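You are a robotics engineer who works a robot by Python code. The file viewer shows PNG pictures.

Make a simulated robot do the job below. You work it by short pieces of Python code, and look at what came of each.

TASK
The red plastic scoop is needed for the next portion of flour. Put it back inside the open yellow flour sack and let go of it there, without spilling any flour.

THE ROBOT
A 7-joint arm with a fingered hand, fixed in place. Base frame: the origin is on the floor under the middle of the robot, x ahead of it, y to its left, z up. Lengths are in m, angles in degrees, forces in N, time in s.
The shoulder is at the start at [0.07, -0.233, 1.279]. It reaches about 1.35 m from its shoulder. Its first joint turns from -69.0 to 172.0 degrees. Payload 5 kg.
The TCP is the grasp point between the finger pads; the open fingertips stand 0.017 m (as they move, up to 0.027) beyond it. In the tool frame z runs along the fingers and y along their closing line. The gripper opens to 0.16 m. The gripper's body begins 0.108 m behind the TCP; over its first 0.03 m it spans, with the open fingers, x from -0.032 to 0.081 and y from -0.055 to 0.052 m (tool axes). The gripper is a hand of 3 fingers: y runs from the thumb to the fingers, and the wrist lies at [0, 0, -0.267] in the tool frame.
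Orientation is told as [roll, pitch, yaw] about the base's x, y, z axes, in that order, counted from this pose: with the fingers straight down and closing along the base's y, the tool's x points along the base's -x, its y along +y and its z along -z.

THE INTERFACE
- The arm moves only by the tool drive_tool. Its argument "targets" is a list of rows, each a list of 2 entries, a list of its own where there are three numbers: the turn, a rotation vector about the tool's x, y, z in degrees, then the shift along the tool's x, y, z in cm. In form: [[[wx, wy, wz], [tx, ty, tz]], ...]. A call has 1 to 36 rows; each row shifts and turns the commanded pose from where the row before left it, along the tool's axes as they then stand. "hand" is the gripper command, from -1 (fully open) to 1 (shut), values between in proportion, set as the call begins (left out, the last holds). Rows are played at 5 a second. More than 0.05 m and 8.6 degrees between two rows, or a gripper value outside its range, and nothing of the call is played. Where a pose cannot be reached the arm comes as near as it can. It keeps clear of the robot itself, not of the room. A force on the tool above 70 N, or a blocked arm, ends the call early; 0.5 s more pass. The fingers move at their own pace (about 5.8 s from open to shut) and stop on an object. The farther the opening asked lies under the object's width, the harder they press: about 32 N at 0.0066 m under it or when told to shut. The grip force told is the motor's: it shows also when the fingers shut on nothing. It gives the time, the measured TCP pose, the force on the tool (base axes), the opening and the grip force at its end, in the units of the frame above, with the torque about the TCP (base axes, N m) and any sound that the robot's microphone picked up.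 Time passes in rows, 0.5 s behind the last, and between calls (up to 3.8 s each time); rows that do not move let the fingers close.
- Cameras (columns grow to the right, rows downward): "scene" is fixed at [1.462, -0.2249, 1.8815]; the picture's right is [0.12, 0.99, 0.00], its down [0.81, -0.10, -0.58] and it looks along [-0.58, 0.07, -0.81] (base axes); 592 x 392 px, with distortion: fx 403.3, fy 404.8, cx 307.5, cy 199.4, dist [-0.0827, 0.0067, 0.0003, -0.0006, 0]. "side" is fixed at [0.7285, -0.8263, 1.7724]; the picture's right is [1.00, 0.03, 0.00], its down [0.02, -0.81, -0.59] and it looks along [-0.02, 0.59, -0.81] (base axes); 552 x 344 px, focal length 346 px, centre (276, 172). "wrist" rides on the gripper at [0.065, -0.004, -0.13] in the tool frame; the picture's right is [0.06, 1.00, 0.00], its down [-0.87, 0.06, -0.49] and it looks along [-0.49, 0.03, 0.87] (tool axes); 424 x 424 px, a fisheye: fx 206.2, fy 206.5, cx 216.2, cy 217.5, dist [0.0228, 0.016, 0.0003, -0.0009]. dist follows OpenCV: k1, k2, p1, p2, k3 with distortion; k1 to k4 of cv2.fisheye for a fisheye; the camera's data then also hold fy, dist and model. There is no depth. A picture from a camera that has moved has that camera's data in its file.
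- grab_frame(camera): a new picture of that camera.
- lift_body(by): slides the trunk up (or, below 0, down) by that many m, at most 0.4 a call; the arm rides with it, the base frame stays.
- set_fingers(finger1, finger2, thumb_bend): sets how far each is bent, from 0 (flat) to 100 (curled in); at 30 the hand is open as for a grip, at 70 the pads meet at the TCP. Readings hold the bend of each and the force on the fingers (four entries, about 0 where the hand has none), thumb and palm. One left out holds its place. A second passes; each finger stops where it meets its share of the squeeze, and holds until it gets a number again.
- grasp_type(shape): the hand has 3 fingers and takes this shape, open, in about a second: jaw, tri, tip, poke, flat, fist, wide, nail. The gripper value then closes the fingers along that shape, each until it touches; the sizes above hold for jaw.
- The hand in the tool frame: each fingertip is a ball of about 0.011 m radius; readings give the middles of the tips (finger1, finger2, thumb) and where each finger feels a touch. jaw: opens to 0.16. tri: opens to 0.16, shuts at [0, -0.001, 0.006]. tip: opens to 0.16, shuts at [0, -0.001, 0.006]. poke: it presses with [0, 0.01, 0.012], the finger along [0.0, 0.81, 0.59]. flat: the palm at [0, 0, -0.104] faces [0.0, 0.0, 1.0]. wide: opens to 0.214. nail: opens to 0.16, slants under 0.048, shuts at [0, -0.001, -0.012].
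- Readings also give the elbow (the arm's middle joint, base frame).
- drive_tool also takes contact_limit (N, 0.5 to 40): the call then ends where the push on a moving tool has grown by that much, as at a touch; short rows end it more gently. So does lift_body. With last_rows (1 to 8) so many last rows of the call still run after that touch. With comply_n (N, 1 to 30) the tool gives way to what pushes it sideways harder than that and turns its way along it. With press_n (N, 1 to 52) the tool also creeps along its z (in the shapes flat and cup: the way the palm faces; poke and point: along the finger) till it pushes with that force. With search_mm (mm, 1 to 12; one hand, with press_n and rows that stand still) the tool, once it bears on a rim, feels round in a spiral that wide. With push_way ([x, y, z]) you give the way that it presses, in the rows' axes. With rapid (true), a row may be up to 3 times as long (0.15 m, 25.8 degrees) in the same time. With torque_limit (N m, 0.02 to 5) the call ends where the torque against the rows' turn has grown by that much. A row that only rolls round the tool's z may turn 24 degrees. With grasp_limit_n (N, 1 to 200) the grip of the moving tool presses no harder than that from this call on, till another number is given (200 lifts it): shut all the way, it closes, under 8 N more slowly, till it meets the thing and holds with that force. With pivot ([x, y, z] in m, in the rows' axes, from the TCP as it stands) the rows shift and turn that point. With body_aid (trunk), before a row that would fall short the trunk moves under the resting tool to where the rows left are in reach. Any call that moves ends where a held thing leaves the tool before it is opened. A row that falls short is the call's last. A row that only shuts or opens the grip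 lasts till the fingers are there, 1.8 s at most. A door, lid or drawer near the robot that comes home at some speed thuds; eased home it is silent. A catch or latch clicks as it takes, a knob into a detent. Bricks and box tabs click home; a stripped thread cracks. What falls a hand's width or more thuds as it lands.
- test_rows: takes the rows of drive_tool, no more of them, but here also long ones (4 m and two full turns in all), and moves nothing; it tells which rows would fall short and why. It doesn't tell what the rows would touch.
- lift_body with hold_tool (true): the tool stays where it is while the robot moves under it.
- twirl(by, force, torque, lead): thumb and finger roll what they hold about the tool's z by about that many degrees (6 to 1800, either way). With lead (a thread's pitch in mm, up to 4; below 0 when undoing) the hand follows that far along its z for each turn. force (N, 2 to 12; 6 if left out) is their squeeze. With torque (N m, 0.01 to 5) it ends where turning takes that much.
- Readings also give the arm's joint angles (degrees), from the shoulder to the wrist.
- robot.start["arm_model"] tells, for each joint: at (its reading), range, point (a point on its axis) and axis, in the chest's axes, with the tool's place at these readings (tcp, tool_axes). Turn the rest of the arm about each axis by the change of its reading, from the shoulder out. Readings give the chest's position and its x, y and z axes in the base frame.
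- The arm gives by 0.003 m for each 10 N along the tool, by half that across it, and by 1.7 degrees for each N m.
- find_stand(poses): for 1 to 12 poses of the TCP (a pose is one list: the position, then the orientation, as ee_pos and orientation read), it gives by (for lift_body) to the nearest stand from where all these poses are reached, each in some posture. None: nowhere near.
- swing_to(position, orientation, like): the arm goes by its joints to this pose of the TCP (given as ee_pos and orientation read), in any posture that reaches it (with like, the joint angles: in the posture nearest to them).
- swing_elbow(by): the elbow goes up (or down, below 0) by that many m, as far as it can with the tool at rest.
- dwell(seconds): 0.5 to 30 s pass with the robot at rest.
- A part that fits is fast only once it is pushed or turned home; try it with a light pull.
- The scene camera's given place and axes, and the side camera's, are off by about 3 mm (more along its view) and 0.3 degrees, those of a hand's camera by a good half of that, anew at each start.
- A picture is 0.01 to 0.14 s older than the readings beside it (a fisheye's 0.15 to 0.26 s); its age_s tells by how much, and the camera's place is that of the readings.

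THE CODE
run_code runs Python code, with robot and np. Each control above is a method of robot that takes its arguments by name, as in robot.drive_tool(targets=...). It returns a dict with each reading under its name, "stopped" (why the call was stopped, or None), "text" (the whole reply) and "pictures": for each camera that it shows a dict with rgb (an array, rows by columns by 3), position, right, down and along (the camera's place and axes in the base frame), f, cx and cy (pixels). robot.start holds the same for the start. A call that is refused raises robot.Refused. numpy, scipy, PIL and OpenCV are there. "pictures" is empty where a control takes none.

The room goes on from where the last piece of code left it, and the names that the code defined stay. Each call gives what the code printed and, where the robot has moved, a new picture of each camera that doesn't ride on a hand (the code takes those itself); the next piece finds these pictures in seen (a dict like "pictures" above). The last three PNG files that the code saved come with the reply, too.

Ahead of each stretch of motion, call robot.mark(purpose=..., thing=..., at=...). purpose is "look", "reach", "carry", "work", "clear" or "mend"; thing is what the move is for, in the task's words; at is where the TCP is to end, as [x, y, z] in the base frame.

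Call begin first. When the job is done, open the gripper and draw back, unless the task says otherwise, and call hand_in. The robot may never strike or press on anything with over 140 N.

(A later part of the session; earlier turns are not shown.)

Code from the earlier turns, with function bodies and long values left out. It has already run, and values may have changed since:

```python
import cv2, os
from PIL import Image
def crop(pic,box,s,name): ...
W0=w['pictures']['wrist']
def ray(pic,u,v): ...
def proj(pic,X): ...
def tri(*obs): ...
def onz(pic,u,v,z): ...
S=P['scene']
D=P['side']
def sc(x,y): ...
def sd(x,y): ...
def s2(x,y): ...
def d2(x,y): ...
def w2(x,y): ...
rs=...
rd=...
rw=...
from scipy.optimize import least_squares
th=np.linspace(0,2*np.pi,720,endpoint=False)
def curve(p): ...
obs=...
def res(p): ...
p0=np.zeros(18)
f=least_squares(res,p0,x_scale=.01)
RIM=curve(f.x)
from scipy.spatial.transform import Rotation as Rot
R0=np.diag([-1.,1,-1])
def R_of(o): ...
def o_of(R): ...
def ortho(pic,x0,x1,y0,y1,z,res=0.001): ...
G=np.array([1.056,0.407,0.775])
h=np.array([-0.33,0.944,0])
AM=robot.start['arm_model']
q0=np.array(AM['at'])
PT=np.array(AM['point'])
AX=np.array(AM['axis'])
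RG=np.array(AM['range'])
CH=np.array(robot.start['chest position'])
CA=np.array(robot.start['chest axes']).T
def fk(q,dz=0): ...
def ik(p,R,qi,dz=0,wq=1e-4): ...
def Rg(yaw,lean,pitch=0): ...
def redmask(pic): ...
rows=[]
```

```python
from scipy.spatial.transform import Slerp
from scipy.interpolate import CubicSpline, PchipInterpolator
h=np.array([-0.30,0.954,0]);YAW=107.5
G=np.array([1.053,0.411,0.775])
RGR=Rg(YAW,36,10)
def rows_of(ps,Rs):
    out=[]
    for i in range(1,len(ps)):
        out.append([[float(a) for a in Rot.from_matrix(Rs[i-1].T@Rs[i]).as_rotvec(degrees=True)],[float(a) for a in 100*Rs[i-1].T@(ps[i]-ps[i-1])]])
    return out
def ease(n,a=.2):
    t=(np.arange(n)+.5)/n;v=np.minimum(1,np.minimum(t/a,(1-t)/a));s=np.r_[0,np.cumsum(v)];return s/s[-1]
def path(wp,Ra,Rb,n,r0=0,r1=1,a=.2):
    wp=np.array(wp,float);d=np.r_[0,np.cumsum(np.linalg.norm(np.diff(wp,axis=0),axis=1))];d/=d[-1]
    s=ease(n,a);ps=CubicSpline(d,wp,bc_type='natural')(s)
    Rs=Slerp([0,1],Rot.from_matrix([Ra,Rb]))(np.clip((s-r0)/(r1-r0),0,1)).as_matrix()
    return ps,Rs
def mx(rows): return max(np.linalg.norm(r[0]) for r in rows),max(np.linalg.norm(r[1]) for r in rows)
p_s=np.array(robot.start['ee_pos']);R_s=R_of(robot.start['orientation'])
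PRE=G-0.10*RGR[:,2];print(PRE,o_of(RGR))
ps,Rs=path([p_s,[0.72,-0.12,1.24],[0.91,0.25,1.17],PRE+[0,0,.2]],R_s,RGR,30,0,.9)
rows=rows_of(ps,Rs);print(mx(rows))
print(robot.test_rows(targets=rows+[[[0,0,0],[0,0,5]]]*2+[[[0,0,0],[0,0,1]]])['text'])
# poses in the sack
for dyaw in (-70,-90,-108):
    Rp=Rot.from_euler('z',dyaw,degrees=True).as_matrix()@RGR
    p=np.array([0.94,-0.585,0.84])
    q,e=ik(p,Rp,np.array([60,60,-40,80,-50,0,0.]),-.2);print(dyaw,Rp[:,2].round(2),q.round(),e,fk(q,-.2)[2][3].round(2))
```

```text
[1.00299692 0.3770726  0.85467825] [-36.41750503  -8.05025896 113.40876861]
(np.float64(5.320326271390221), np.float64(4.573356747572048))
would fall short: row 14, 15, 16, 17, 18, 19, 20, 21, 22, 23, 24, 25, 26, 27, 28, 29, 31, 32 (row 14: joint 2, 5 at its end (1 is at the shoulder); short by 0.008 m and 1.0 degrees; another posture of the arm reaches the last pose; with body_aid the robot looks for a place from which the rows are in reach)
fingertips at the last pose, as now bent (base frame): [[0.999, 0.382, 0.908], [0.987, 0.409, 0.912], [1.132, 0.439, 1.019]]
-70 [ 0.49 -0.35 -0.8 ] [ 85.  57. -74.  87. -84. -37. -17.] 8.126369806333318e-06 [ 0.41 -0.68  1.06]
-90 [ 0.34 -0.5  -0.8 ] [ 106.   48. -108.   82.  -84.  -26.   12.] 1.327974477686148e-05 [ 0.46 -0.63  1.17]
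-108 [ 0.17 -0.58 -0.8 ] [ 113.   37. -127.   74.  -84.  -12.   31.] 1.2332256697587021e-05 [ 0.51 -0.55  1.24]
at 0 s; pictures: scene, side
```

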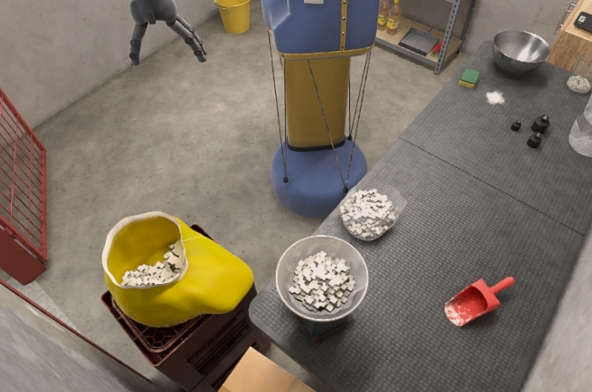

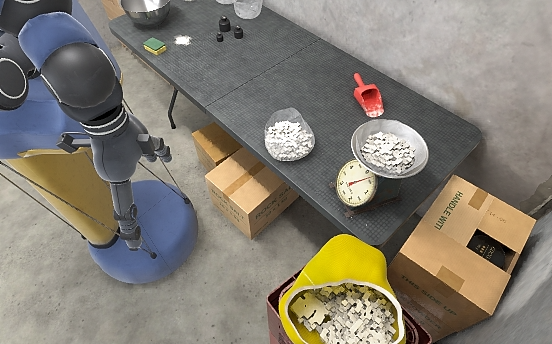

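```python
from scipy.spatial.transform import RotationSpline
def path2(wp,Rl,n,a=.2):
    wp=np.array(wp,float);d=np.r_[0,np.cumsum(np.linalg.norm(np.diff(wp,axis=0),axis=1))];d/=d[-1]
    s=ease(n,a);ps=CubicSpline(d,wp,bc_type='natural')(s)
    rv=np.array([Rot.from_matrix(R@Rl[0].T).as_rotvec() for R in Rl])
    Rs=Rot.from_rotvec(CubicSpline(d,rv,bc_type='natural')(s)).as_matrix()@Rl[0]
    return ps,Rs
tail=[[[0,0,0],[0,0,5]]]*2+[[[0,0,0],[0,0,1]]]
for qi in ([93,-15,-92,38,-54,-8,-60],[70,0,-70,60,-54,-8,-60]):
    qe,e=ik(PRE+[0,0,.2],RGR,np.array(qi,float),0);print(qe.round(),e)
    for s in np.linspace(0,1,6):
        a,b,c=fk(q0+(qe-q0)*s);print(a.round(2),b[:,2].round(2),o_of(b).round(),c[3].round(2))
for mid,tilt in [([0.75,-0.15,1.13],25),([0.85,-0.2,1.18],30),([0.85,-0.2,1.18],40),([0.72,-0.1,1.10],35)]:
    dirv=np.array([mid[0]-.07,mid[1]+.233,0]);dirv/=np.linalg.norm(dirv)
    Rm=Rot.from_rotvec(np.cross([0,0,-1],dirv)*np.radians(tilt)).as_matrix()@R_of([0,0,50])
    ps,Rs=path2([p_s,mid,PRE+[0,0,.2]],[R_s,Rm,RGR],30)
    rows=rows_of(ps,Rs);print(mid,tilt,mx(rows))
    print(robot.test_rows(targets=rows+tail)['text'])
```

```text
[ 95.  -8. -89.  56. -60. -14. -50.] 2.972157558251546e-06
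[ 0.48 -0.49  1.24] [ 0. -0. -1.] [-0. -0.  0.] [ 0.07 -0.64  1.67]
[ 0.59 -0.59  1.15] [ 0.31  0.35 -0.88] [ 21. -19.  -1.] [ 0.05 -0.78  1.42]
[ 0.76 -0.52  1.  ] [ 0.41  0.57 -0.71] [ 33. -32.   4.] [ 0.19 -0.78  1.19]
[ 0.93 -0.25  0.92] [ 0.33  0.67 -0.67] [ 26. -42.  28.] [ 0.42 -0.64  1.1 ]
[1.01 0.09 0.95] [ 0.28  0.58 -0.76] [ -7. -40.  76.] [ 0.6  -0.4   1.17]
[1.   0.38 1.05] [ 0.5   0.34 -0.8 ] [-36.  -8. 113.] [ 0.62 -0.12  1.32]
[ 89.  -8. -78.  54. -64. -23. -58.] 1.9219901143087417e-06
[ 0.48 -0.49  1.24] [ 0. -0. -1.] [-0. -0.  0.] [ 0.07 -0.64  1.67]
[ 0.6  -0.6   1.16] [ 0.34  0.32 -0.89] [ 19. -21.   0.] [ 0.05 -0.78  1.42]
[ 0.77 -0.55  1.01] [ 0.45  0.51 -0.73] [ 28. -34.   6.] [ 0.19 -0.78  1.19]
[ 0.95 -0.29  0.92] [ 0.39  0.61 -0.68] [ 20. -43.  30.] [ 0.41 -0.64  1.08]
[1.03 0.06 0.95] [ 0.33  0.56 -0.76] [-11. -39.  76.] [ 0.59 -0.4   1.13]
[1.   0.38 1.05] [ 0.5   0.34 -0.8 ] [-36.  -8. 113.] [ 0.62 -0.12  1.28]
[0.75, -0.15, 1.13] 25 (np.float64(5.507126428644148), np.float64(4.36233032313667))
would fall short: row 16, 17, 18, 19, 20, 21, 22, 23, 24, 25, 26, 27, 28, 29, 31, 32 (row 16: joint 1, 2 at its end (1 is at the shoulder); short by 0.013 m and 1.0 degrees; another posture of the arm reaches the last pose; with body_aid the robot looks for a place from which the rows are in reach)
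fingertips at the last pose, as now bent (base frame): [[0.999, 0.382, 0.907], [0.987, 0.409, 0.911], [1.132, 0.439, 1.018]]
[0.85, -0.2, 1.18] 30 (np.float64(5.731989684653503), np.float64(4.746342899408613))
would fall short: row 17, 18, 19, 20, 21, 22, 23, 24, 25, 26, 27, 28, 29, 31, 32 (row 17: joint 1, 2 at its end (1 is at the shoulder); short by 0.033 m and 3.0 degrees; another posture of the arm reaches the last pose; with body_aid the robot looks for a place from which the rows are in reach)
fingertips at the last pose, as now bent (base frame): [[0.998, 0.382, 0.908], [0.986, 0.409, 0.912], [1.131, 0.439, 1.019]]
[0.85, -0.2, 1.18] 40 (np.float64(6.4358036623241155), np.float64(4.74634289940861))
would fall short: row 18, 19, 20, 21, 22, 23, 24, 25, 26, 27, 28, 29, 31, 32 (row 18: joint 1, 2 at its end (1 is at the shoulder); short by 0.043 m and 4.0 degrees; another posture of the arm reaches the last pose; with body_aid the robot looks for a place from which the rows are in reach)
fingertips at the last pose, as now bent (base frame): [[0.998, 0.382, 0.908], [0.987, 0.409, 0.912], [1.132, 0.439, 1.019]]
[0.72, -0.1, 1.1] 35 (np.float64(5.694158739048803), np.float64(4.348994383167569))
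would fall short: row 16, 17, 18, 19, 20, 21, 22, 23, 24, 25, 26, 27, 28, 30, 31, 32 (row 16: joint 1, 2 at its end (1 is at the shoulder); short by 0.007 m and 1.0 degrees; another posture of the arm reaches the last pose; with body_aid the robot looks for a place from which the rows are in reach)
fingertips at the last pose, as now bent (base frame): [[0.998, 0.382, 0.908], [0.986, 0.409, 0.912], [1.131, 0.44, 1.019]]
at 0 s; pictures: scene, side
```

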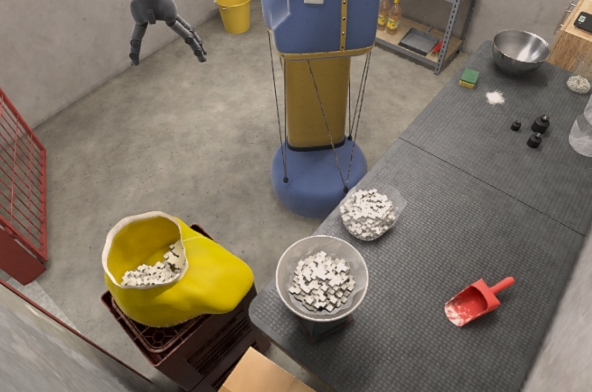

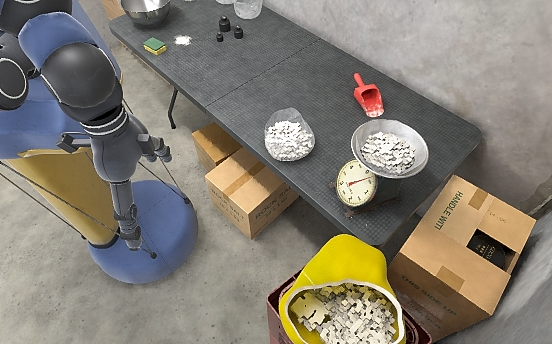

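```python
def segd(p,a,b):
    t=np.clip((p-a)@(b-a)/((b-a)@(b-a)),0,1);return np.linalg.norm(p-a-t*(b-a))
for mid,tilt,yw in [([0.70,-0.15,1.22],30,50),([0.75,-0.1,1.2],40,60),([0.65,-0.25,1.2],35,40),([0.65,-0.25,1.2],50,40),([0.72,-0.12,1.15],40,60),([0.72,-0.12,1.15],50,60)]:
    mid=np.array(mid)
    dirv=np.array([.8,.6,0])
    Rm=Rot.from_rotvec(np.cross([0,0,-1],dirv)*np.radians(tilt)).as_matrix()@R_of([0,0,yw])
    for qi in ([40,60,-30,110,-54,10,0],[70,55,-55,110,-54,0,0]):
        qe,e=ik(mid,Rm,np.array(qi,float),0)
        pp=np.array([fk(q0+(qe-q0)*s)[0] for s in np.linspace(0,1,21)])
        print(mid,tilt,qe.round(),round(e,4),'dev',round(max(segd(p,p_s,mid) for p in pp),3),'zmin',pp[:,2].min().round(3),'xmax',pp[:,0].max().round(2),'elbow',fk(qe)[2][3].round(2))
```

```text
[ 0.7  -0.15  1.22] 30 [106.  51. -74. 124. -84.   5.  28.] 0.0 dev 0.121 zmin 1.125 xmax 0.7 elbow [ 0.44 -0.64  1.39]
[ 0.7  -0.15  1.22] 30 [106.  51. -74. 124. -84.   5.  28.] 0.0 dev 0.121 zmin 1.125 xmax 0.7 elbow [ 0.44 -0.64  1.39]
[ 0.75 -0.1   1.2 ] 40 [ 90.  46. -60. 123. -84.  -9.  16.] 0.0 dev 0.147 zmin 1.105 xmax 0.75 elbow [ 0.48 -0.62  1.3 ]
[ 0.75 -0.1   1.2 ] 40 [ 91.  47. -62. 123. -83.  -9.  16.] 0.0 dev 0.147 zmin 1.105 xmax 0.75 elbow [ 0.48 -0.62  1.3 ]
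[ 0.65 -0.25  1.2 ] 35 [ 93.  65. -59. 133. -84.   5.  31.] 0.0 dev 0.096 zmin 1.139 xmax 0.65 elbow [ 0.33 -0.73  1.31]
[ 0.65 -0.25  1.2 ] 35 [ 93.  65. -59. 133. -84.   5.  31.] 0.0 dev 0.096 zmin 1.139 xmax 0.65 elbow [ 0.33 -0.73  1.31]
[ 0.65 -0.25  1.2 ] 50 [ 63.  68. -28. 139. -78.  -4.  26.] 0.0 dev 0.083 zmin 1.151 xmax 0.65 elbow [ 0.29 -0.75  1.2 ]
[ 0.65 -0.25  1.2 ] 50 [ 78.  74. -49. 139. -68.  -4.  26.] 0.0 dev 0.087 zmin 1.149 xmax 0.65 elbow [ 0.25 -0.77  1.27]
[ 0.72 -0.12  1.15] 40 [ 83.  49. -57. 129. -84. -12.  16.] 0.0 dev 0.146 zmin 1.081 xmax 0.72 elbow [ 0.46 -0.64  1.25]
[ 0.72 -0.12  1.15] 40 [ 86.  51. -62. 129. -81. -12.  16.] 0.0 dev 0.145 zmin 1.082 xmax 0.72 elbow [ 0.45 -0.65  1.27]
[ 0.72 -0.12  1.15] 50 [ 68.  49. -42. 133. -83. -21.  11.] 0.0 dev 0.147 zmin 1.08 xmax 0.72 elbow [ 0.44 -0.64  1.16]
[ 0.72 -0.12  1.15] 50 [ 80.  55. -59. 134. -71. -20.  11.] 0.0 dev 0.145 zmin 1.085 xmax 0.72 elbow [ 0.41 -0.68  1.24]
at 0 s; pictures: none, as the robot has not moved
```

```python
mid=np.array([0.70,-0.17,1.18])
Rm=Rot.from_rotvec(np.cross([0,0,-1],[.8,.6,0])*np.radians(42)).as_matrix()@R_of([0,0,52])
qe,e=ik(mid,Rm,np.array([82,55,-58,130,-72,-8,22.]),0);print(qe.round(),e)
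robot.mark(purpose="reach",thing="red plastic scoop",at=[float(a) for a in G])
r=robot.swing_to(position=[float(a) for a in mid],orientation=[float(a) for a in o_of(Rm)],like=[float(a) for a in qe])
print(r['text'])
p_c=np.array(r['ee_pos']);R_c=R_of(r['orientation'])
ps,Rs=path([p_c,PRE+[0,0,.2]],R_c,RGR,18)
rows=rows_of(ps,Rs);print(mx(rows))
print(robot.test_rows(targets=rows+tail)['text'])
```

```text
[ 87.  58. -58. 132. -79.  -7.  21.] 6.688573368215836e-07
time: 7.8
ee_pos: [0.6998, -0.169, 1.179]
orientation: [-13.0, -40.6, 56.7]
wrist_force: [-0.5, 0.1, -0.6]
wrist_torque: [-0.04, 0.01, 0.01]
grip_width: 0.1597
gripper_force: 0.0
shape: jaw
bend: [30.0, 30.0, 30.0]
finger forces: [0.1, 0.0, 0.1, 0.1, 0.1, 0.1]
fingertips: [[0.0156, 0.0902, 0.0059], [-0.0149, 0.0899, 0.0062], [0.0001, -0.0916, 0.0051]]
joint angles: [90.1, 57.8, -61.8, 132.5, -77.7, -7.0, 22.8]
elbow: [0.3978, -0.6899, 1.296]
trunk travel left (down, up): [-0.669, 0.271]
chest position: [0.0047, -0.0055, 1.2766]
chest axes: [[1.0, 0.0001, -0.0036], [0.0, 1.0, 0.0047], [0.0036, -0.0047, 1.0]]
(np.float64(4.140188673725517), np.float64(4.408970397327416))
every row is in reach
fingertips at the last pose, as now bent (base frame): [[0.997, 0.378, 0.904], [0.985, 0.405, 0.908], [1.131, 0.436, 1.013]]
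at 8 s; pictures: scene, side
```

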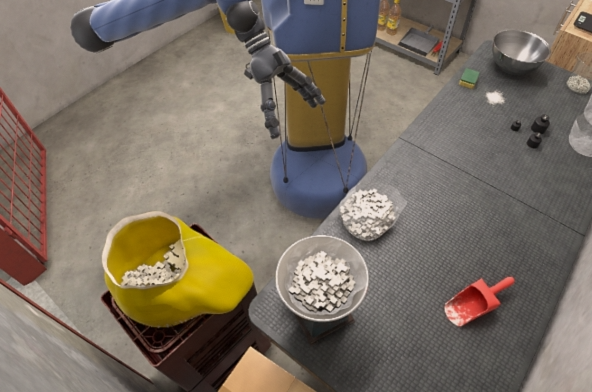

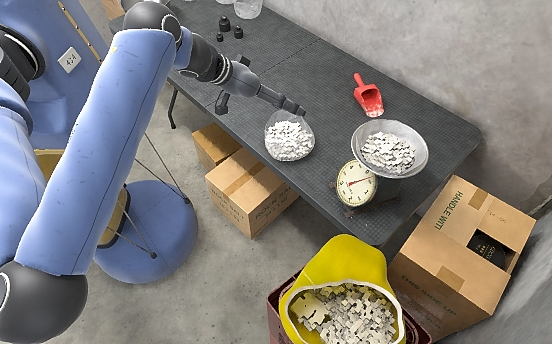

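```python
def wrist(): return robot.grab_frame(camera='wrist')['pictures']['wrist']
W1=wrist()
r=robot.drive_tool(targets=rows,hand=0.35);print(r['text'])
W2=wrist()
assert r['stopped'] is None
r=robot.lift_body(by=-0.2);print(r['text'])
W3=wrist()
crop(W2,(0,0,424,424),2,'a.png');crop(W3,(0,0,424,424),2,'b.png')
```

```text
time: 12.0
ee_pos: [1.0032, 0.3759, 1.0524]
orientation: [-36.2, -7.7, 113.2]
wrist_force: [0.5, -0.5, -0.1]
wrist_torque: [-0.05, -0.01, -0.02]
grip_width: 0.0527
gripper_force: 0.1
shape: jaw
bend: [57.0, 57.0, 57.0]
finger forces: [0.0, 0.0, 0.0, 0.1, 0.2, 0.0]
fingertips: [[0.0154, 0.0361, 0.0062], [-0.0149, 0.0358, 0.0059], [-0.0001, -0.0376, 0.0051]]
joint angles: [97.2, -7.7, -93.9, 57.5, -58.2, -11.1, -46.7]
elbow: [0.6185, -0.119, 1.343]
joints allow a turn about the tool's z of: [270.0, -160.0]
trunk travel left (down, up): [-0.669, 0.271]
chest position: [0.0075, -0.0006, 1.2797]
chest axes: [[1.0, 0.0002, -0.0056], [-0.0002, 1.0, 0.0005], [0.0056, -0.0005, 1.0]]
time: 15.0
ee_pos: [1.0024, 0.3746, 0.8524]
orientation: [-36.1, -7.7, 113.3]
wrist_force: [-0.1, 0.2, 0.1]
wrist_torque: [0.02, 0.02, 0.01]
grip_width: 0.0527
gripper_force: 0.1
shape: jaw
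bend: [57.0, 57.0, 57.0]
finger forces: [0.0, 0.1, 0.1, 0.0, 0.1, 0.0]
fingertips: [[0.0154, 0.0361, 0.0062], [-0.0149, 0.0358, 0.0059], [-0.0001, -0.0376, 0.0051]]
joint angles: [97.2, -7.8, -94.3, 57.3, -57.8, -11.0, -46.6]
elbow: [0.6161, -0.1174, 1.1505]
trunk travel left (down, up): [-0.469, 0.471]
chest position: [0.0056, 0.0002, 1.0813]
chest axes: [[1.0, 0.0, -0.0054], [0.0, 1.0, 0.0004], [0.0054, -0.0004, 1.0]]
at 15 s; pictures: scene, side, a.png, b.png
```

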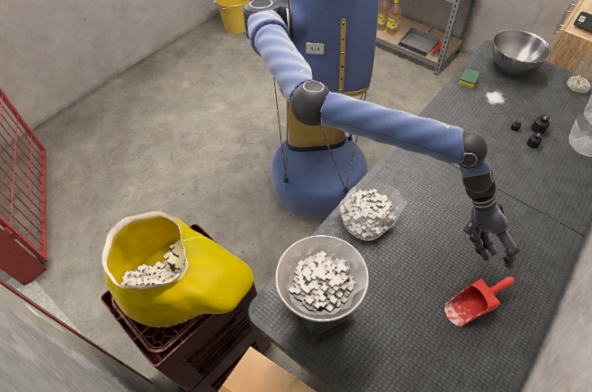

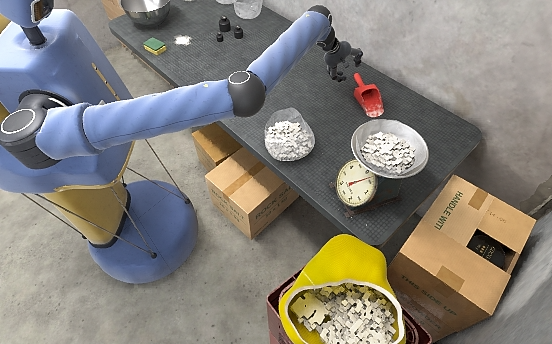

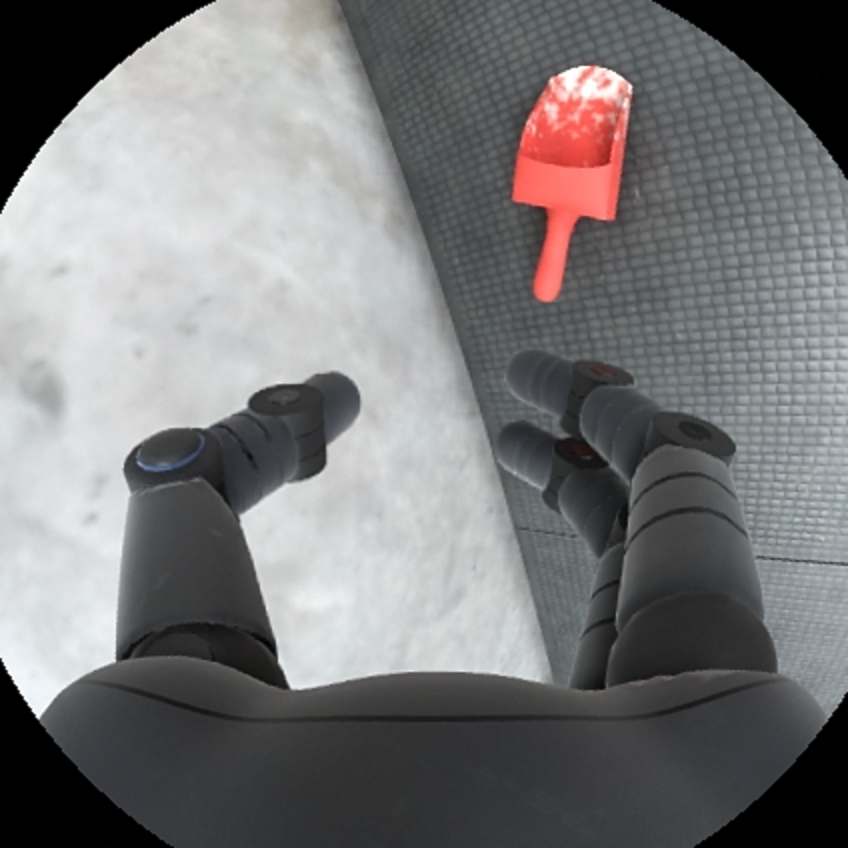

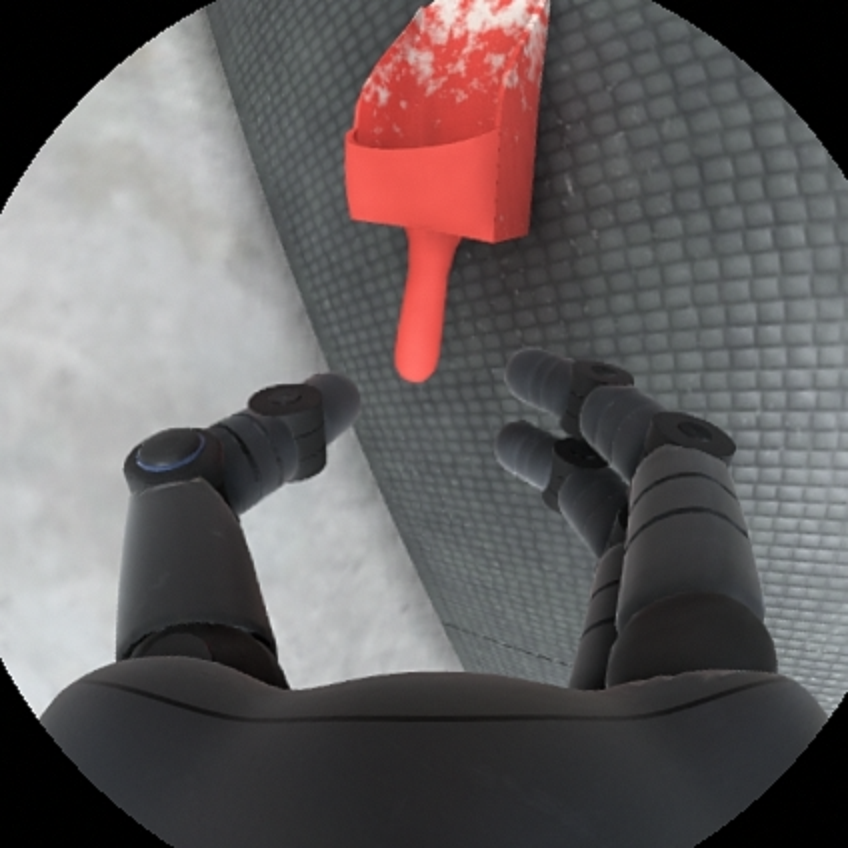

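```python
def ww(pic,x,y,s=2): return (pic,x/s-.5,y/s-.5)
print('corner near',tri(ww(W2,609,220),ww(W3,495,242),sc(517,180)),tri(ww(W2,609,220),ww(W3,495,242)))
print('corner far',tri(ww(W2,513,201),ww(W3,351,219),sc(703,432)),tri(ww(W2,513,201),ww(W3,351,219)))
print('handle end ball',tri(ww(W2,546,290),ww(W3,416,361),sc(805,203),sd(268,207)),tri(ww(W2,546,290),ww(W3,416,361)))
print('tip',tri(ww(W2,592,66),sc(195,590),sd(460,620)))
from scipy.ndimage import map_coordinates
def centres(pic,a,b,half,ts):
    m=redmask(pic);a=np.array(a,float);b=np.array(b,float);d=(b-a)/np.linalg.norm(b-a);n=np.array([-d[1],d[0]]);out=[]
    for t in ts:
        c=a+t*(b-a);s=np.linspace(-half,half,401);pts=c+s[:,None]*n
        v=map_coordinates(m,[pts[:,1],pts[:,0]],order=1);i=np.where(v>v.max()*.5)[0]
        r1=ray(pic,*pts[i[0]])[1];r2=ray(pic,*pts[i[-1]])[1]
        out.append((np.array(pic['position']),(r1+r2)/np.linalg.norm(r1+r2),np.arccos(r1@r2)))
    return out
ts=np.linspace(.15,.85,6)
L=centres(W3,ww(W3,433,240)[1:],ww(W3,416,361)[1:],18,ts)+centres(W2,ww(W2,562,218)[1:],ww(W2,546,290)[1:],12,ts)+centres(S,sc(630,305)[1:],sc(805,203)[1:],8,ts)+centres(D,sd(315,300)[1:],sd(268,207)[1:],6,ts)
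def hres(p):
    a=np.array([p[0],.38,p[1]]);b=np.array([p[2],.44,p[3]]);u=(b-a)/np.linalg.norm(b-a)
    return [(a-o)@np.cross(u,d)/np.linalg.norm(np.cross(u,d))/(0.002+0.004*np.linalg.norm(a-o)) for o,d,_ in L]
f=least_squares(hres,[1.062,.77,1.044,.777]);print(f.x.round(4),np.round(f.fun,2))
print('diam',[round(an*np.linalg.norm(G-o),4) for o,d,an in L])
# table height by plane sweep between the two wrist pictures
for z in np.arange(.712,.742,.002):
    A=cv2.cvtColor(ortho(W2,.93,1.01,.30,.38,z),cv2.COLOR_RGB2GRAY).astype(float);B=cv2.cvtColor(ortho(W3,.93,1.01,.30,.38,z),cv2.COLOR_RGB2GRAY).astype(float)
    A-=cv2.GaussianBlur(A,(0,0),8);B-=cv2.GaussianBlur(B,(0,0),8)
    print(round(z,3),round(np.corrcoef(A.ravel(),B.ravel())[0,1],2),end='; ')
print();print(2*(proj(W3,np.array(r['fingertips'])@R_of(r['orientation']).T+r['ee_pos'])+.5))
```

```text
corner near (array([1.0334, 0.335 , 0.8006]), [0.0032, 0.0054, 0.008]) (array([1.0358, 0.3344, 0.7875]), [0.0006, 0.0006])
corner far (array([1.1164, 0.3643, 0.7962]), [0.0031, 0.0052, 0.007]) (array([1.1228, 0.3649, 0.7846]), [0.0004, 0.0004])
handle end ball (array([1.0508, 0.4256, 0.7871]), [0.0052, 0.0058, 0.0091, 0.0049]) (array([1.0563, 0.4263, 0.7774]), [0.0008, 0.0008])
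tip (array([1.1206, 0.224 , 0.7418]), [0.0074, 0.0085, 0.0086])
[1.0718 0.7692 1.0454 0.7869] [-0.1  -0.07 -0.06 -0.01  0.02  0.1   0.04  0.17  0.28  0.45  0.59  0.73
 -0.56 -0.46 -0.35 -0.25 -0.09  0.03 -0.58 -0.55 -0.53 -0.52 -0.51 -0.49]
diam [np.float64(0.0237), np.float64(0.0216), np.float64(0.0226), np.float64(0.0235), np.float64(0.0243), np.float64(0.0248), np.float64(0.0237), np.float64(0.0223), np.float64(0.0231), np.float64(0.0239), np.float64(0.025), np.float64(0.0259), np.float64(0.0218), np.float64(0.0218), np.float64(0.0224), np.float64(0.0233), np.float64(0.0237), np.float64(0.0243), np.float64(0.0239), np.float64(0.024), np.float64(0.0249), np.float64(0.0262), np.float64(0.0269), np.float64(0.0268)]
0.712 0.04; 0.714 0.07; 0.716 0.1; 0.718 0.13; 0.72 0.16; 0.722 0.2; 0.724 0.24; 0.726 0.27; 0.728 0.31; 0.73 0.34; 0.732 0.37; 0.734 0.39; 0.736 0.41; 0.738 0.42; 0.74 0.43; 0.742 0.44; 
[[539.32663746 374.70480558]
 [525.05722773 448.20136118]
 [332.31205166 403.54829338]]
at 15 s; pictures: none, as the robot has not moved
```

```python
from PIL import ImageDraw
def over(pic,box,s,pts,name=None,col=(0,255,0),rad=3):
    im=Image.fromarray(np.asarray(pic['rgb'])).crop(box);im=im.resize((im.width*s,im.height*s),Image.BICUBIC);dr=ImageDraw.Draw(im)
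    for u,v in proj(pic,pts):
        x=(u+.5-box[0])*s;y=(v+.5-box[1])*s;dr.ellipse([x-rad,y-rad,x+rad,y+rad],fill=col)
    if name: im.save(name)
    return im
p_c=np.array(r['ee_pos']);R_c=R_of(r['orientation'])
tips=np.array(r['fingertips'])@R_c.T+p_c
pts=np.vstack([tips,[[1.0358,.3344,.7875],[1.1228,.3649,.7846],[1.0563,.4263,.7774]]])
over(seen['scene'],(435,215,535,335),8,pts,'a.png')
over(seen['side'],(310,30,400,125),10,pts,'b.png')
L=L[:12]
f=least_squares(hres,[1.062,.77,1.044,.777]);print(f.x.round(4),np.round(f.fun,2))
Image.fromarray(np.hstack([ortho(p,.9,1.2,.18,.5,.73,.0006) for p in (W2,W3,S)])).save('c.png')
```

```text
[1.0736 0.7663 1.0537 0.7761] [ 0.02  0.   -0.02 -0.01 -0.02  0.03  0.02 -0.   -0.03  0.    0.01  0.01]
at 15 s; pictures: a.png, b.png, c.png
```

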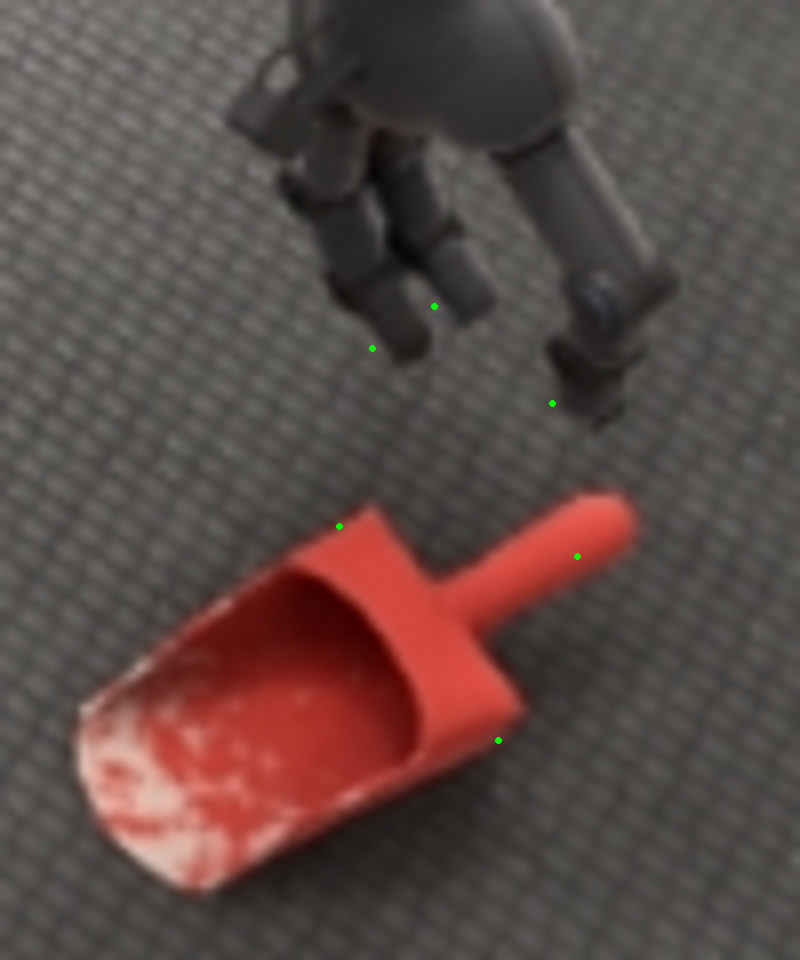

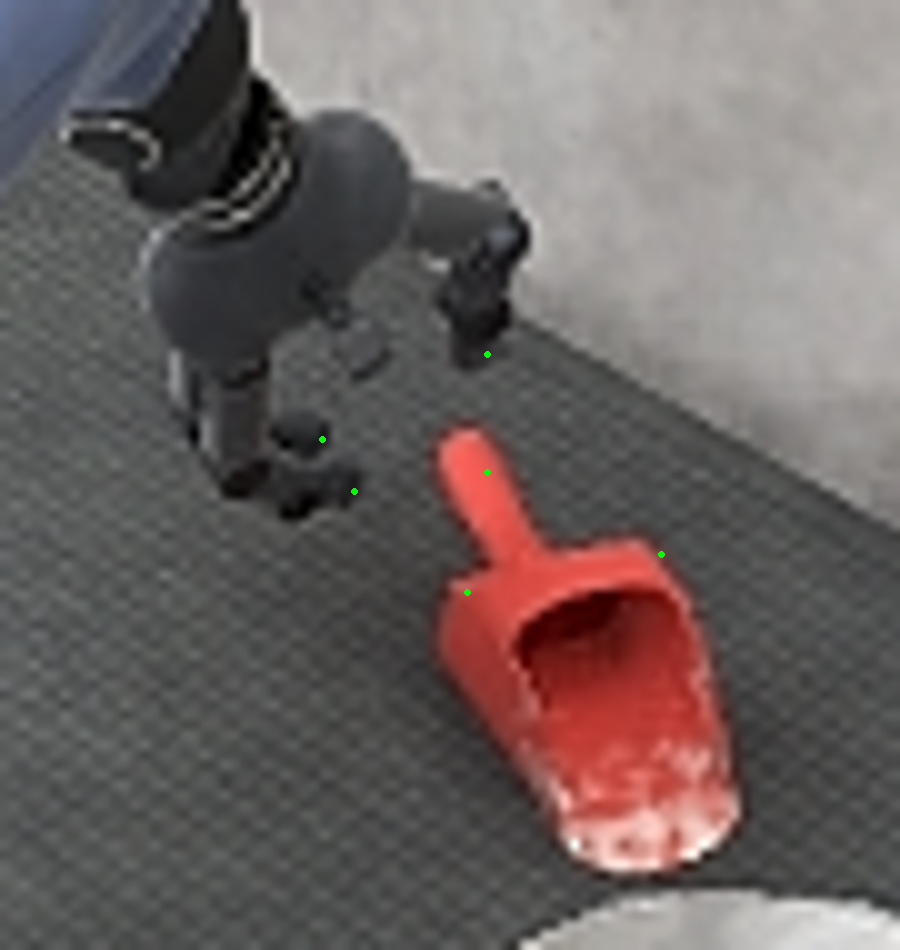

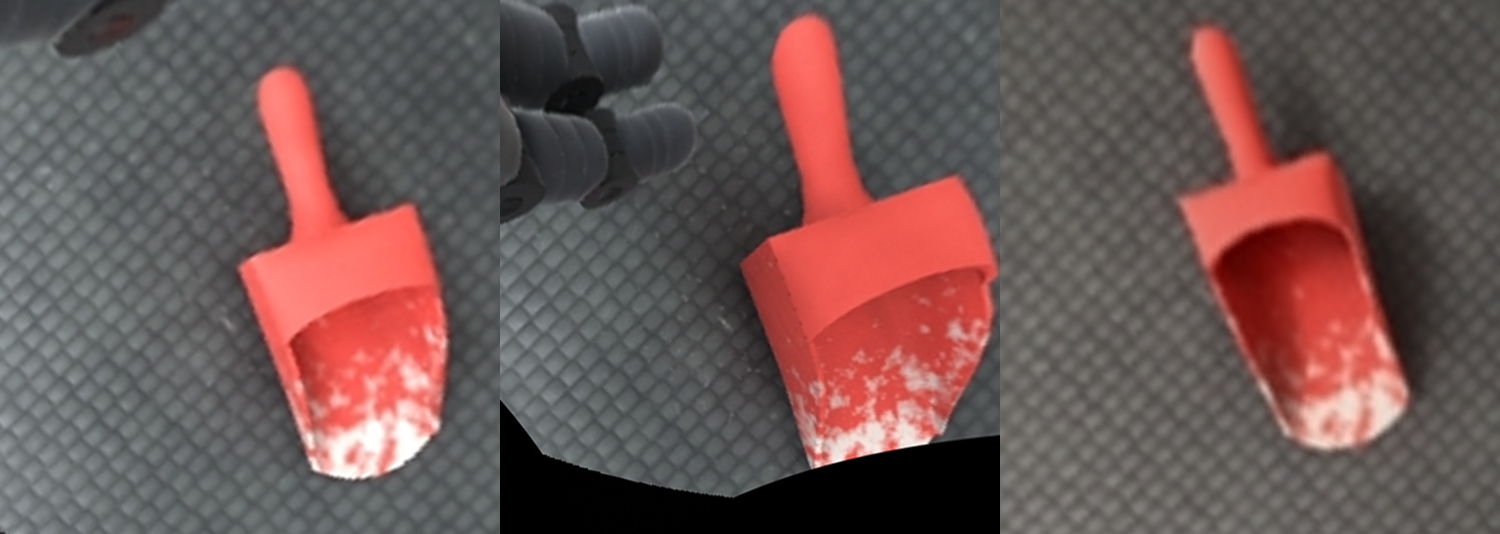

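```python
def s3(x,y): return (435+x/8-.5,215+y/8-.5)
def d3(x,y): return (310+x/10-.5,30+y/10-.5)
def w_(x,y): return (x/2-.5,y/2-.5)
tips0=np.array(robot.start['fingertips'])@R_s.T+p_s
PICS={'S':S,'D':D,'W0':W0,'W2':W2,'W3':W3}
known=[('S',tips[0],s3(403,337)),('S',tips[1],s3(467,295)),('S',tips[2],s3(585,394)),('D',tips[0],d3(338,485)),('D',tips[1],d3(305,433)),('D',tips[2],d3(473,346)),
('W3',tips[0],w_(533,376)),('W3',tips[1],w_(522,447)),('W3',tips[2],w_(333,400))]
def ow(pic,x,y): return tuple(proj(pic,[.9+x*.0006,.5-y*.0006,.73])[0])
feat={'cn':{'W2':w_(609,220),'W3':w_(495,242),'S':s3(373,506),'D':d3(448,583)},
'cf':{'W2':w_(513,201),'W3':w_(351,219),'S':s3(526,708),'D':d3(640,540)},
'hb':{'W2':w_(546,290),'W3':w_(416,361),'S':s3(606,523),'D':d3(466,455)},
'scr':{'W2':ow(W2,228,322),'W3':ow(W3,226,320)},
'tip':{'W2':w_(592,66),'S':sc(195,590)[1:],'D':sd(460,620)[1:]},
'seam':{'S':s2(460,230)[1:],'D':d2(273,312)[1:],'W0':w2(463,343)[1:]},
'kink':{'S':s2(487,350)[1:],'D':d2(440,283)[1:],'W0':w2(492,460)[1:]},
'crate':{'S':s2(522,145)[1:],'D':d2(35,365)[1:],'W0':w2(487,20)[1:]},
'spot':{'S':(495,97.5),'D':(182.5,40)},
'tseam':{'S':(1199/3-.5,412/3-.5),'D':(617/3-.5,321/3-.5),'W0':w_(815,286)}}
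names=list(feat)
def adj(pic,c):
    B=np.array([pic['right'],pic['down'],pic['along']]).T
    q=dict(pic);q['position']=np.array(pic['position'])+B@c[:3];B=B@Rot.from_rotvec(c[3:]).as_matrix()
    q['right'],q['down'],q['along']=B.T;return q
def cams(x):
    return {'S':adj(S,x[:6]),'D':adj(D,x[6:12]),'W0':adj(W0,x[12:18]+x[18:24]),'W2':adj(W2,x[12:18]+x[24:30]),'W3':adj(W3,x[12:18]+x[30:36])}
sg=np.r_[[.003,.003,.005,.005,.005,.005]*2,[.002,.002,.003,.003,.003,.003],[.0007]*3,[.002]*3,[.0007]*3,[.002]*3,[.0003]*3,[.001]*3]
def bres(x):
    C=cams(x);o=list(x[:36]/sg)
    for k,X,uv in known: o+=list((proj(C[k],X)[0]-uv)/(1.5 if k[0]=='W' else .6))
    for i,n in enumerate(names):
        for k,uv in feat[n].items(): o+=list((proj(C[k],x[36+3*i:39+3*i])[0]-uv)/(1.5 if n in('tip','kink') else .6))
    return np.array(o)
x0=np.r_[np.zeros(36),np.concatenate([tri(*[(PICS[k],*uv) for k,uv in feat[n].items()])[0] for n in names])]
fb=least_squares(bres,x0,x_scale=.003);XB=fb.x;C=cams(XB)
print(XB[:18].round(4),np.abs(fb.fun).max())
for i,n in enumerate(names): print(n,XB[36+3*i:39+3*i].round(4))
L=centres(C['W3'],w_(433,240),w_(416,361),18,ts)+centres(C['W2'],w_(562,218),w_(546,290),12,ts)+centres(C['S'],sc(630,305)[1:],sc(805,203)[1:],8,ts)+centres(C['D'],sd(315,300)[1:],sd(268,207)[1:],6,ts)
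f=least_squares(hres,[1.062,.77,1.044,.777]);print(f.x.round(4),np.round(f.fun,2))
```

```text
[-0.0018 -0.0001  0.0015 -0.0027 -0.0068  0.0043  0.001   0.0011 -0.0057
 -0.0024  0.0023  0.0013  0.0006  0.0007 -0.0022 -0.0023  0.0022  0.0013] 1.364815945265208
cn [1.0332 0.3334 0.7896]
cf [1.1175 0.3625 0.7893]
hb [1.0517 0.4227 0.7829]
scr [1.0325 0.3062 0.7353]
tip [1.1233 0.2179 0.739 ]
seam [ 0.826  -0.5339  0.8464]
kink [ 0.9124 -0.5154  0.8482]
crate [ 0.6932 -0.5312  0.727 ]
spot [0.2072 0.7448 0.7308]
tseam [0.3948 0.2587 0.7343]
[1.0663 0.7755 1.0453 0.7872] [-0.07 -0.1  -0.13 -0.13 -0.16 -0.13  0.21  0.21  0.2   0.24  0.26  0.27
 -0.22 -0.22 -0.21 -0.21 -0.15 -0.13 -0.02 -0.   -0.   -0.01 -0.02 -0.02]
at 15 s; pictures: none, as the robot has not moved
```

```python
def ontool(pic,x,y,xt):
    o,d=ray(pic,*w_(x,y));o=R_c.T@(o-p_c);d=R_c.T@d;return o+d*(xt-o[0])/d[0]
for n,a in [('tip',(533,376,.0154)),('tip edge',(506,372,.0154)),('dist joint',(603,372,.028)),('dist joint out',(633,381,.028)),('dist joint low',(600,359,.028)),('mid joint',(692,433,.03)),('mid out',(736,447,.03))]:
    print(n,ontool(C['W3'],*a).round(4))
u=np.array([1.0453-1.0663,.06,.7872-.7755]);u/=np.linalg.norm(u)
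G=np.array([1.0636,0.388,0.777])
def Rh(lean):
    x=-u;y=np.cross([0,0,-1],x);y/=np.linalg.norm(y);z=np.cross(x,y)
    return np.c_[x,y,z]@Rot.from_rotvec([np.radians(lean),0,0]).as_matrix()
for lean in (28,30,32,34,36):
    R=Rh(lean);ps,Rs=path([p_c,G],R_c,R,6)
    print(lean,R[:,2].round(2),R[:,1].round(2),robot.test_rows(targets=rows_of(ps,Rs))['text'])
```

```text
tip [0.0154 0.0343 0.0025]
tip edge [0.0154 0.0248 0.0044]
dist joint [ 0.028   0.0482 -0.023 ]
dist joint out [ 0.028   0.056  -0.0281]
dist joint low [ 0.028   0.0523 -0.0102]
mid joint [ 0.03    0.0544 -0.0626]
mid out [ 0.03    0.0638 -0.0677]
28 [ 0.39  0.31 -0.87] [-0.86 -0.21 -0.46] every row is in reach
fingertips at the last pose, as now bent (base frame): [[1.041, 0.368, 0.752], [1.031, 0.396, 0.757], [1.099, 0.398, 0.79]]
30 [ 0.42  0.31 -0.85] [-0.85 -0.2  -0.49] every row is in reach
fingertips at the last pose, as now bent (base frame): [[1.041, 0.369, 0.751], [1.032, 0.397, 0.757], [1.099, 0.397, 0.791]]
32 [ 0.45  0.32 -0.83] [-0.83 -0.19 -0.52] every row is in reach
fingertips at the last pose, as now bent (base frame): [[1.042, 0.369, 0.75], [1.032, 0.397, 0.756], [1.098, 0.397, 0.792]]
34 [ 0.48  0.33 -0.82] [-0.82 -0.18 -0.55] every row is in reach
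fingertips at the last pose, as now bent (base frame): [[1.043, 0.37, 0.749], [1.033, 0.398, 0.755], [1.098, 0.397, 0.794]]
36 [ 0.51  0.33 -0.8 ] [-0.8  -0.17 -0.58] every row is in reach
fingertips at the last pose, as now bent (base frame): [[1.043, 0.37, 0.748], [1.034, 0.398, 0.754], [1.097, 0.396, 0.795]]
at 15 s; pictures: scene, side
```

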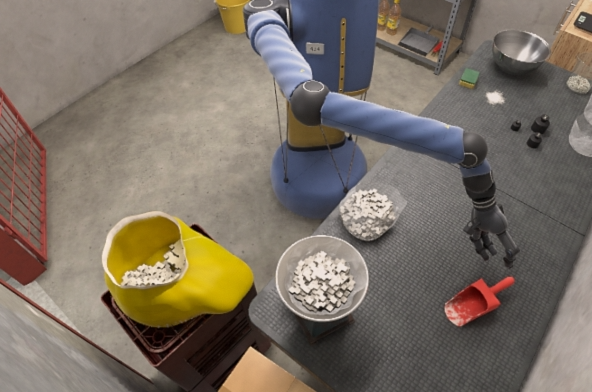

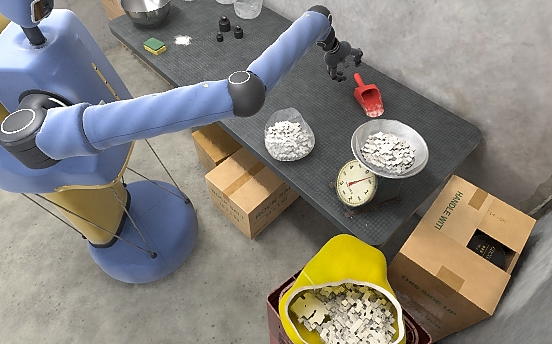

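```python
RGR=Rh(29)
T1=G-0.033*RGR[:,2]
robot.mark(purpose="reach",thing="red plastic scoop",at=[float(a) for a in G-0.003*RGR[:,2]])
ps,Rs=path([p_c,T1],R_c,RGR,5,a=.3)
r=robot.drive_tool(targets=rows_of(ps,Rs),hand=0.44);print(r['text'],T1,o_of(RGR))
p_c=np.array(r['ee_pos']);R_c=R_of(r['orientation'])
W4=adj(wrist(),XB[12:18])
FP={n:XB[36+3*i:39+3*i] for i,n in enumerate(names)}
over(W4,(0,0,424,424),2,[G,FP['cn'],FP['cf'],FP['hb'],FP['scr']],'a.png')
```

```text
time: 17.0
ee_pos: [1.0497, 0.3788, 0.8056]
orientation: [-29.1, -10.2, 109.4]
wrist_force: [-0.5, 0.7, 0.2]
wrist_torque: [-0.01, -0.01, 0.03]
grip_width: 0.0443
gripper_force: 0.0
shape: jaw
bend: [59.0, 59.0, 59.0]
finger forces: [0.0, 0.0, 0.0, 0.0, 0.1, 0.1]
fingertips: [[0.0153, 0.0327, 0.0065], [-0.0151, 0.0326, 0.0063], [-0.0005, -0.0338, 0.005]]
joint angles: [94.5, -16.9, -96.1, 33.6, -59.4, 0.5, -54.0]
elbow: [0.5953, -0.0327, 1.1211]
joints allow a turn about the tool's z of: [270.0, -150.0]
trunk travel left (down, up): [-0.469, 0.471]
chest position: [0.0059, 0.0006, 1.0812]
chest axes: [[1.0, 0.0001, -0.0057], [-0.0001, 1.0, 0.0001], [0.0057, -0.0001, 1.0]] [1.05022538 0.37778368 0.80538567] [-29.         -10.42871134 109.29004622]
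at 17 s; pictures: scene, side, a.png
```

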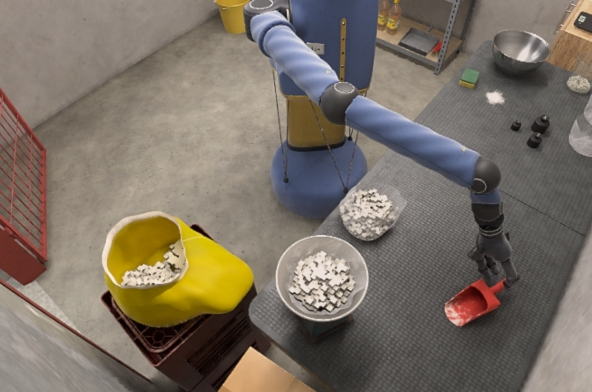

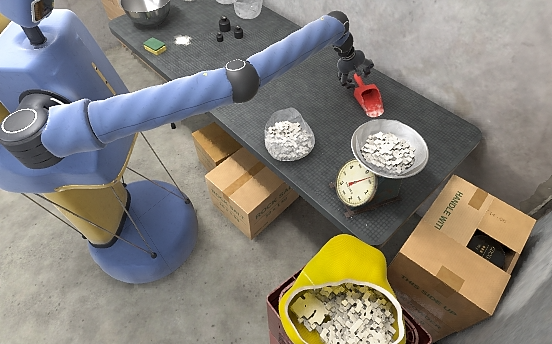

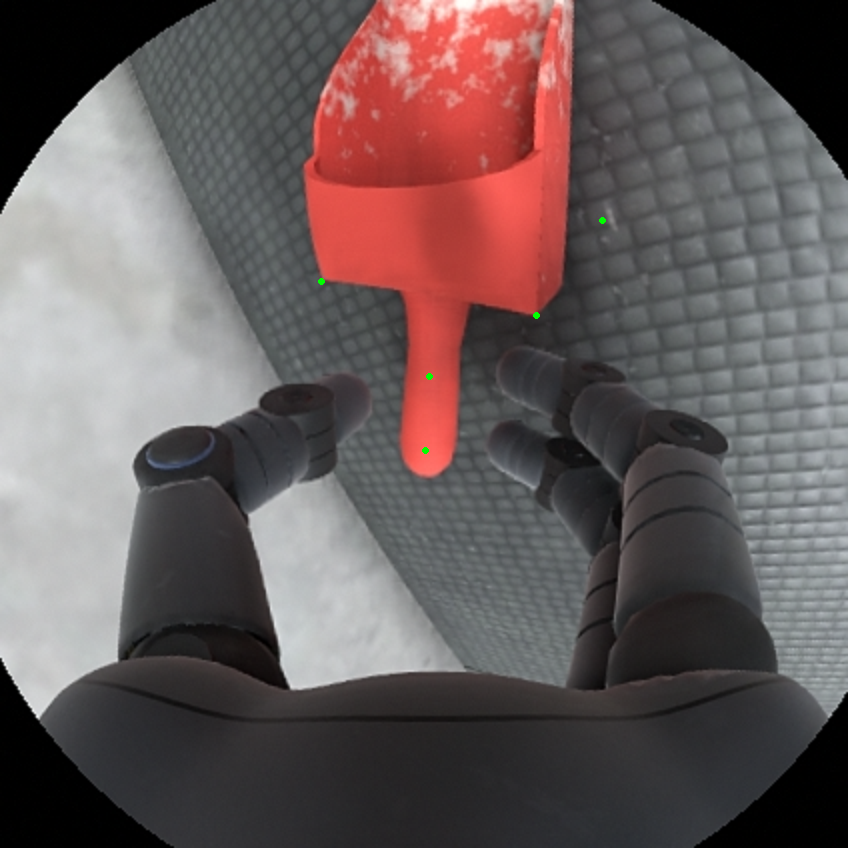

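```python
r=robot.drive_tool(targets=[[[0,0,0],[0,0,0.78]]]*4,contact_limit=6);print(r['text'])
W5=adj(wrist(),XB[12:18])
over(W5,(0,0,424,424),2,[G,FP['cn'],FP['cf'],FP['hb']],'a.png')
if r['stopped'] is None:
    r=robot.drive_tool(targets=[[[0,0,0],[0,0,0]]]*2,hand=1,grasp_limit_n=20);print(r['text'])
    W6=adj(wrist(),XB[12:18])
    over(W6,(0,0,424,424),2,[G,FP['cn'],FP['cf'],FP['hb']],'b.png')
```

```text
time: 19.5
ee_pos: [1.0634, 0.3869, 0.778]
orientation: [-29.1, -10.2, 109.4]
wrist_force: [-1.0, 0.7, -0.2]
wrist_torque: [-0.04, -0.04, 0.0]
grip_width: 0.0443
gripper_force: 0.1
shape: jaw
bend: [59.0, 59.0, 59.0]
finger forces: [0.1, 0.0, 0.0, 0.1, 0.1, 0.0]
fingertips: [[0.0153, 0.0327, 0.0065], [-0.0151, 0.0326, 0.0063], [-0.0005, -0.0338, 0.005]]
joint angles: [92.6, -21.7, -98.8, 23.3, -57.7, 4.3, -57.9]
elbow: [0.575, 0.0075, 1.1013]
joints allow a turn about the tool's z of: [260.0, -120.0]
trunk travel left (down, up): [-0.469, 0.471]
chest position: [0.0049, -0.0006, 1.0826]
chest axes: [[1.0, 0.0001, -0.0057], [-0.0001, 1.0, -0.0002], [0.0057, 0.0002, 1.0]]
time: 21.4
ee_pos: [1.0632, 0.3869, 0.7776]
orientation: [-29.1, -10.2, 109.4]
wrist_force: [0.0, -0.7, 0.2]
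mean force: [0.01, -0.03, 0.09]
wrist_torque: [-0.03, 0.0, 0.01]
grip_width: 0.0156
gripper_force: 20.0
shape: jaw
bend: [67.0, 66.0, 66.0]
finger forces: [8.2, 9.4, 0.1, 0.1, 17.5, 0.0]
fingertips: [[0.015, 0.0188, 0.0061], [-0.0154, 0.0184, 0.0066], [-0.0005, -0.0172, 0.0039]]
touch: [[0.0156, 0.0101, 0.0022], [-0.0145, 0.0119, 0.0035], [0.0001, -0.0094, -0.0001]]
joint angles: [92.5, -21.7, -98.7, 23.4, -57.6, 4.2, -57.9]
elbow: [0.575, 0.0075, 1.1013]
joints allow a turn about the tool's z of: [260.0, -120.0]
trunk travel left (down, up): [-0.469, 0.471]
chest position: [0.005, -0.0005, 1.0826]
chest axes: [[1.0, 0.0, -0.0057], [0.0, 1.0, -0.0002], [0.0057, 0.0002, 1.0]]
at 21 s; pictures: scene, side, a.png, b.png
```

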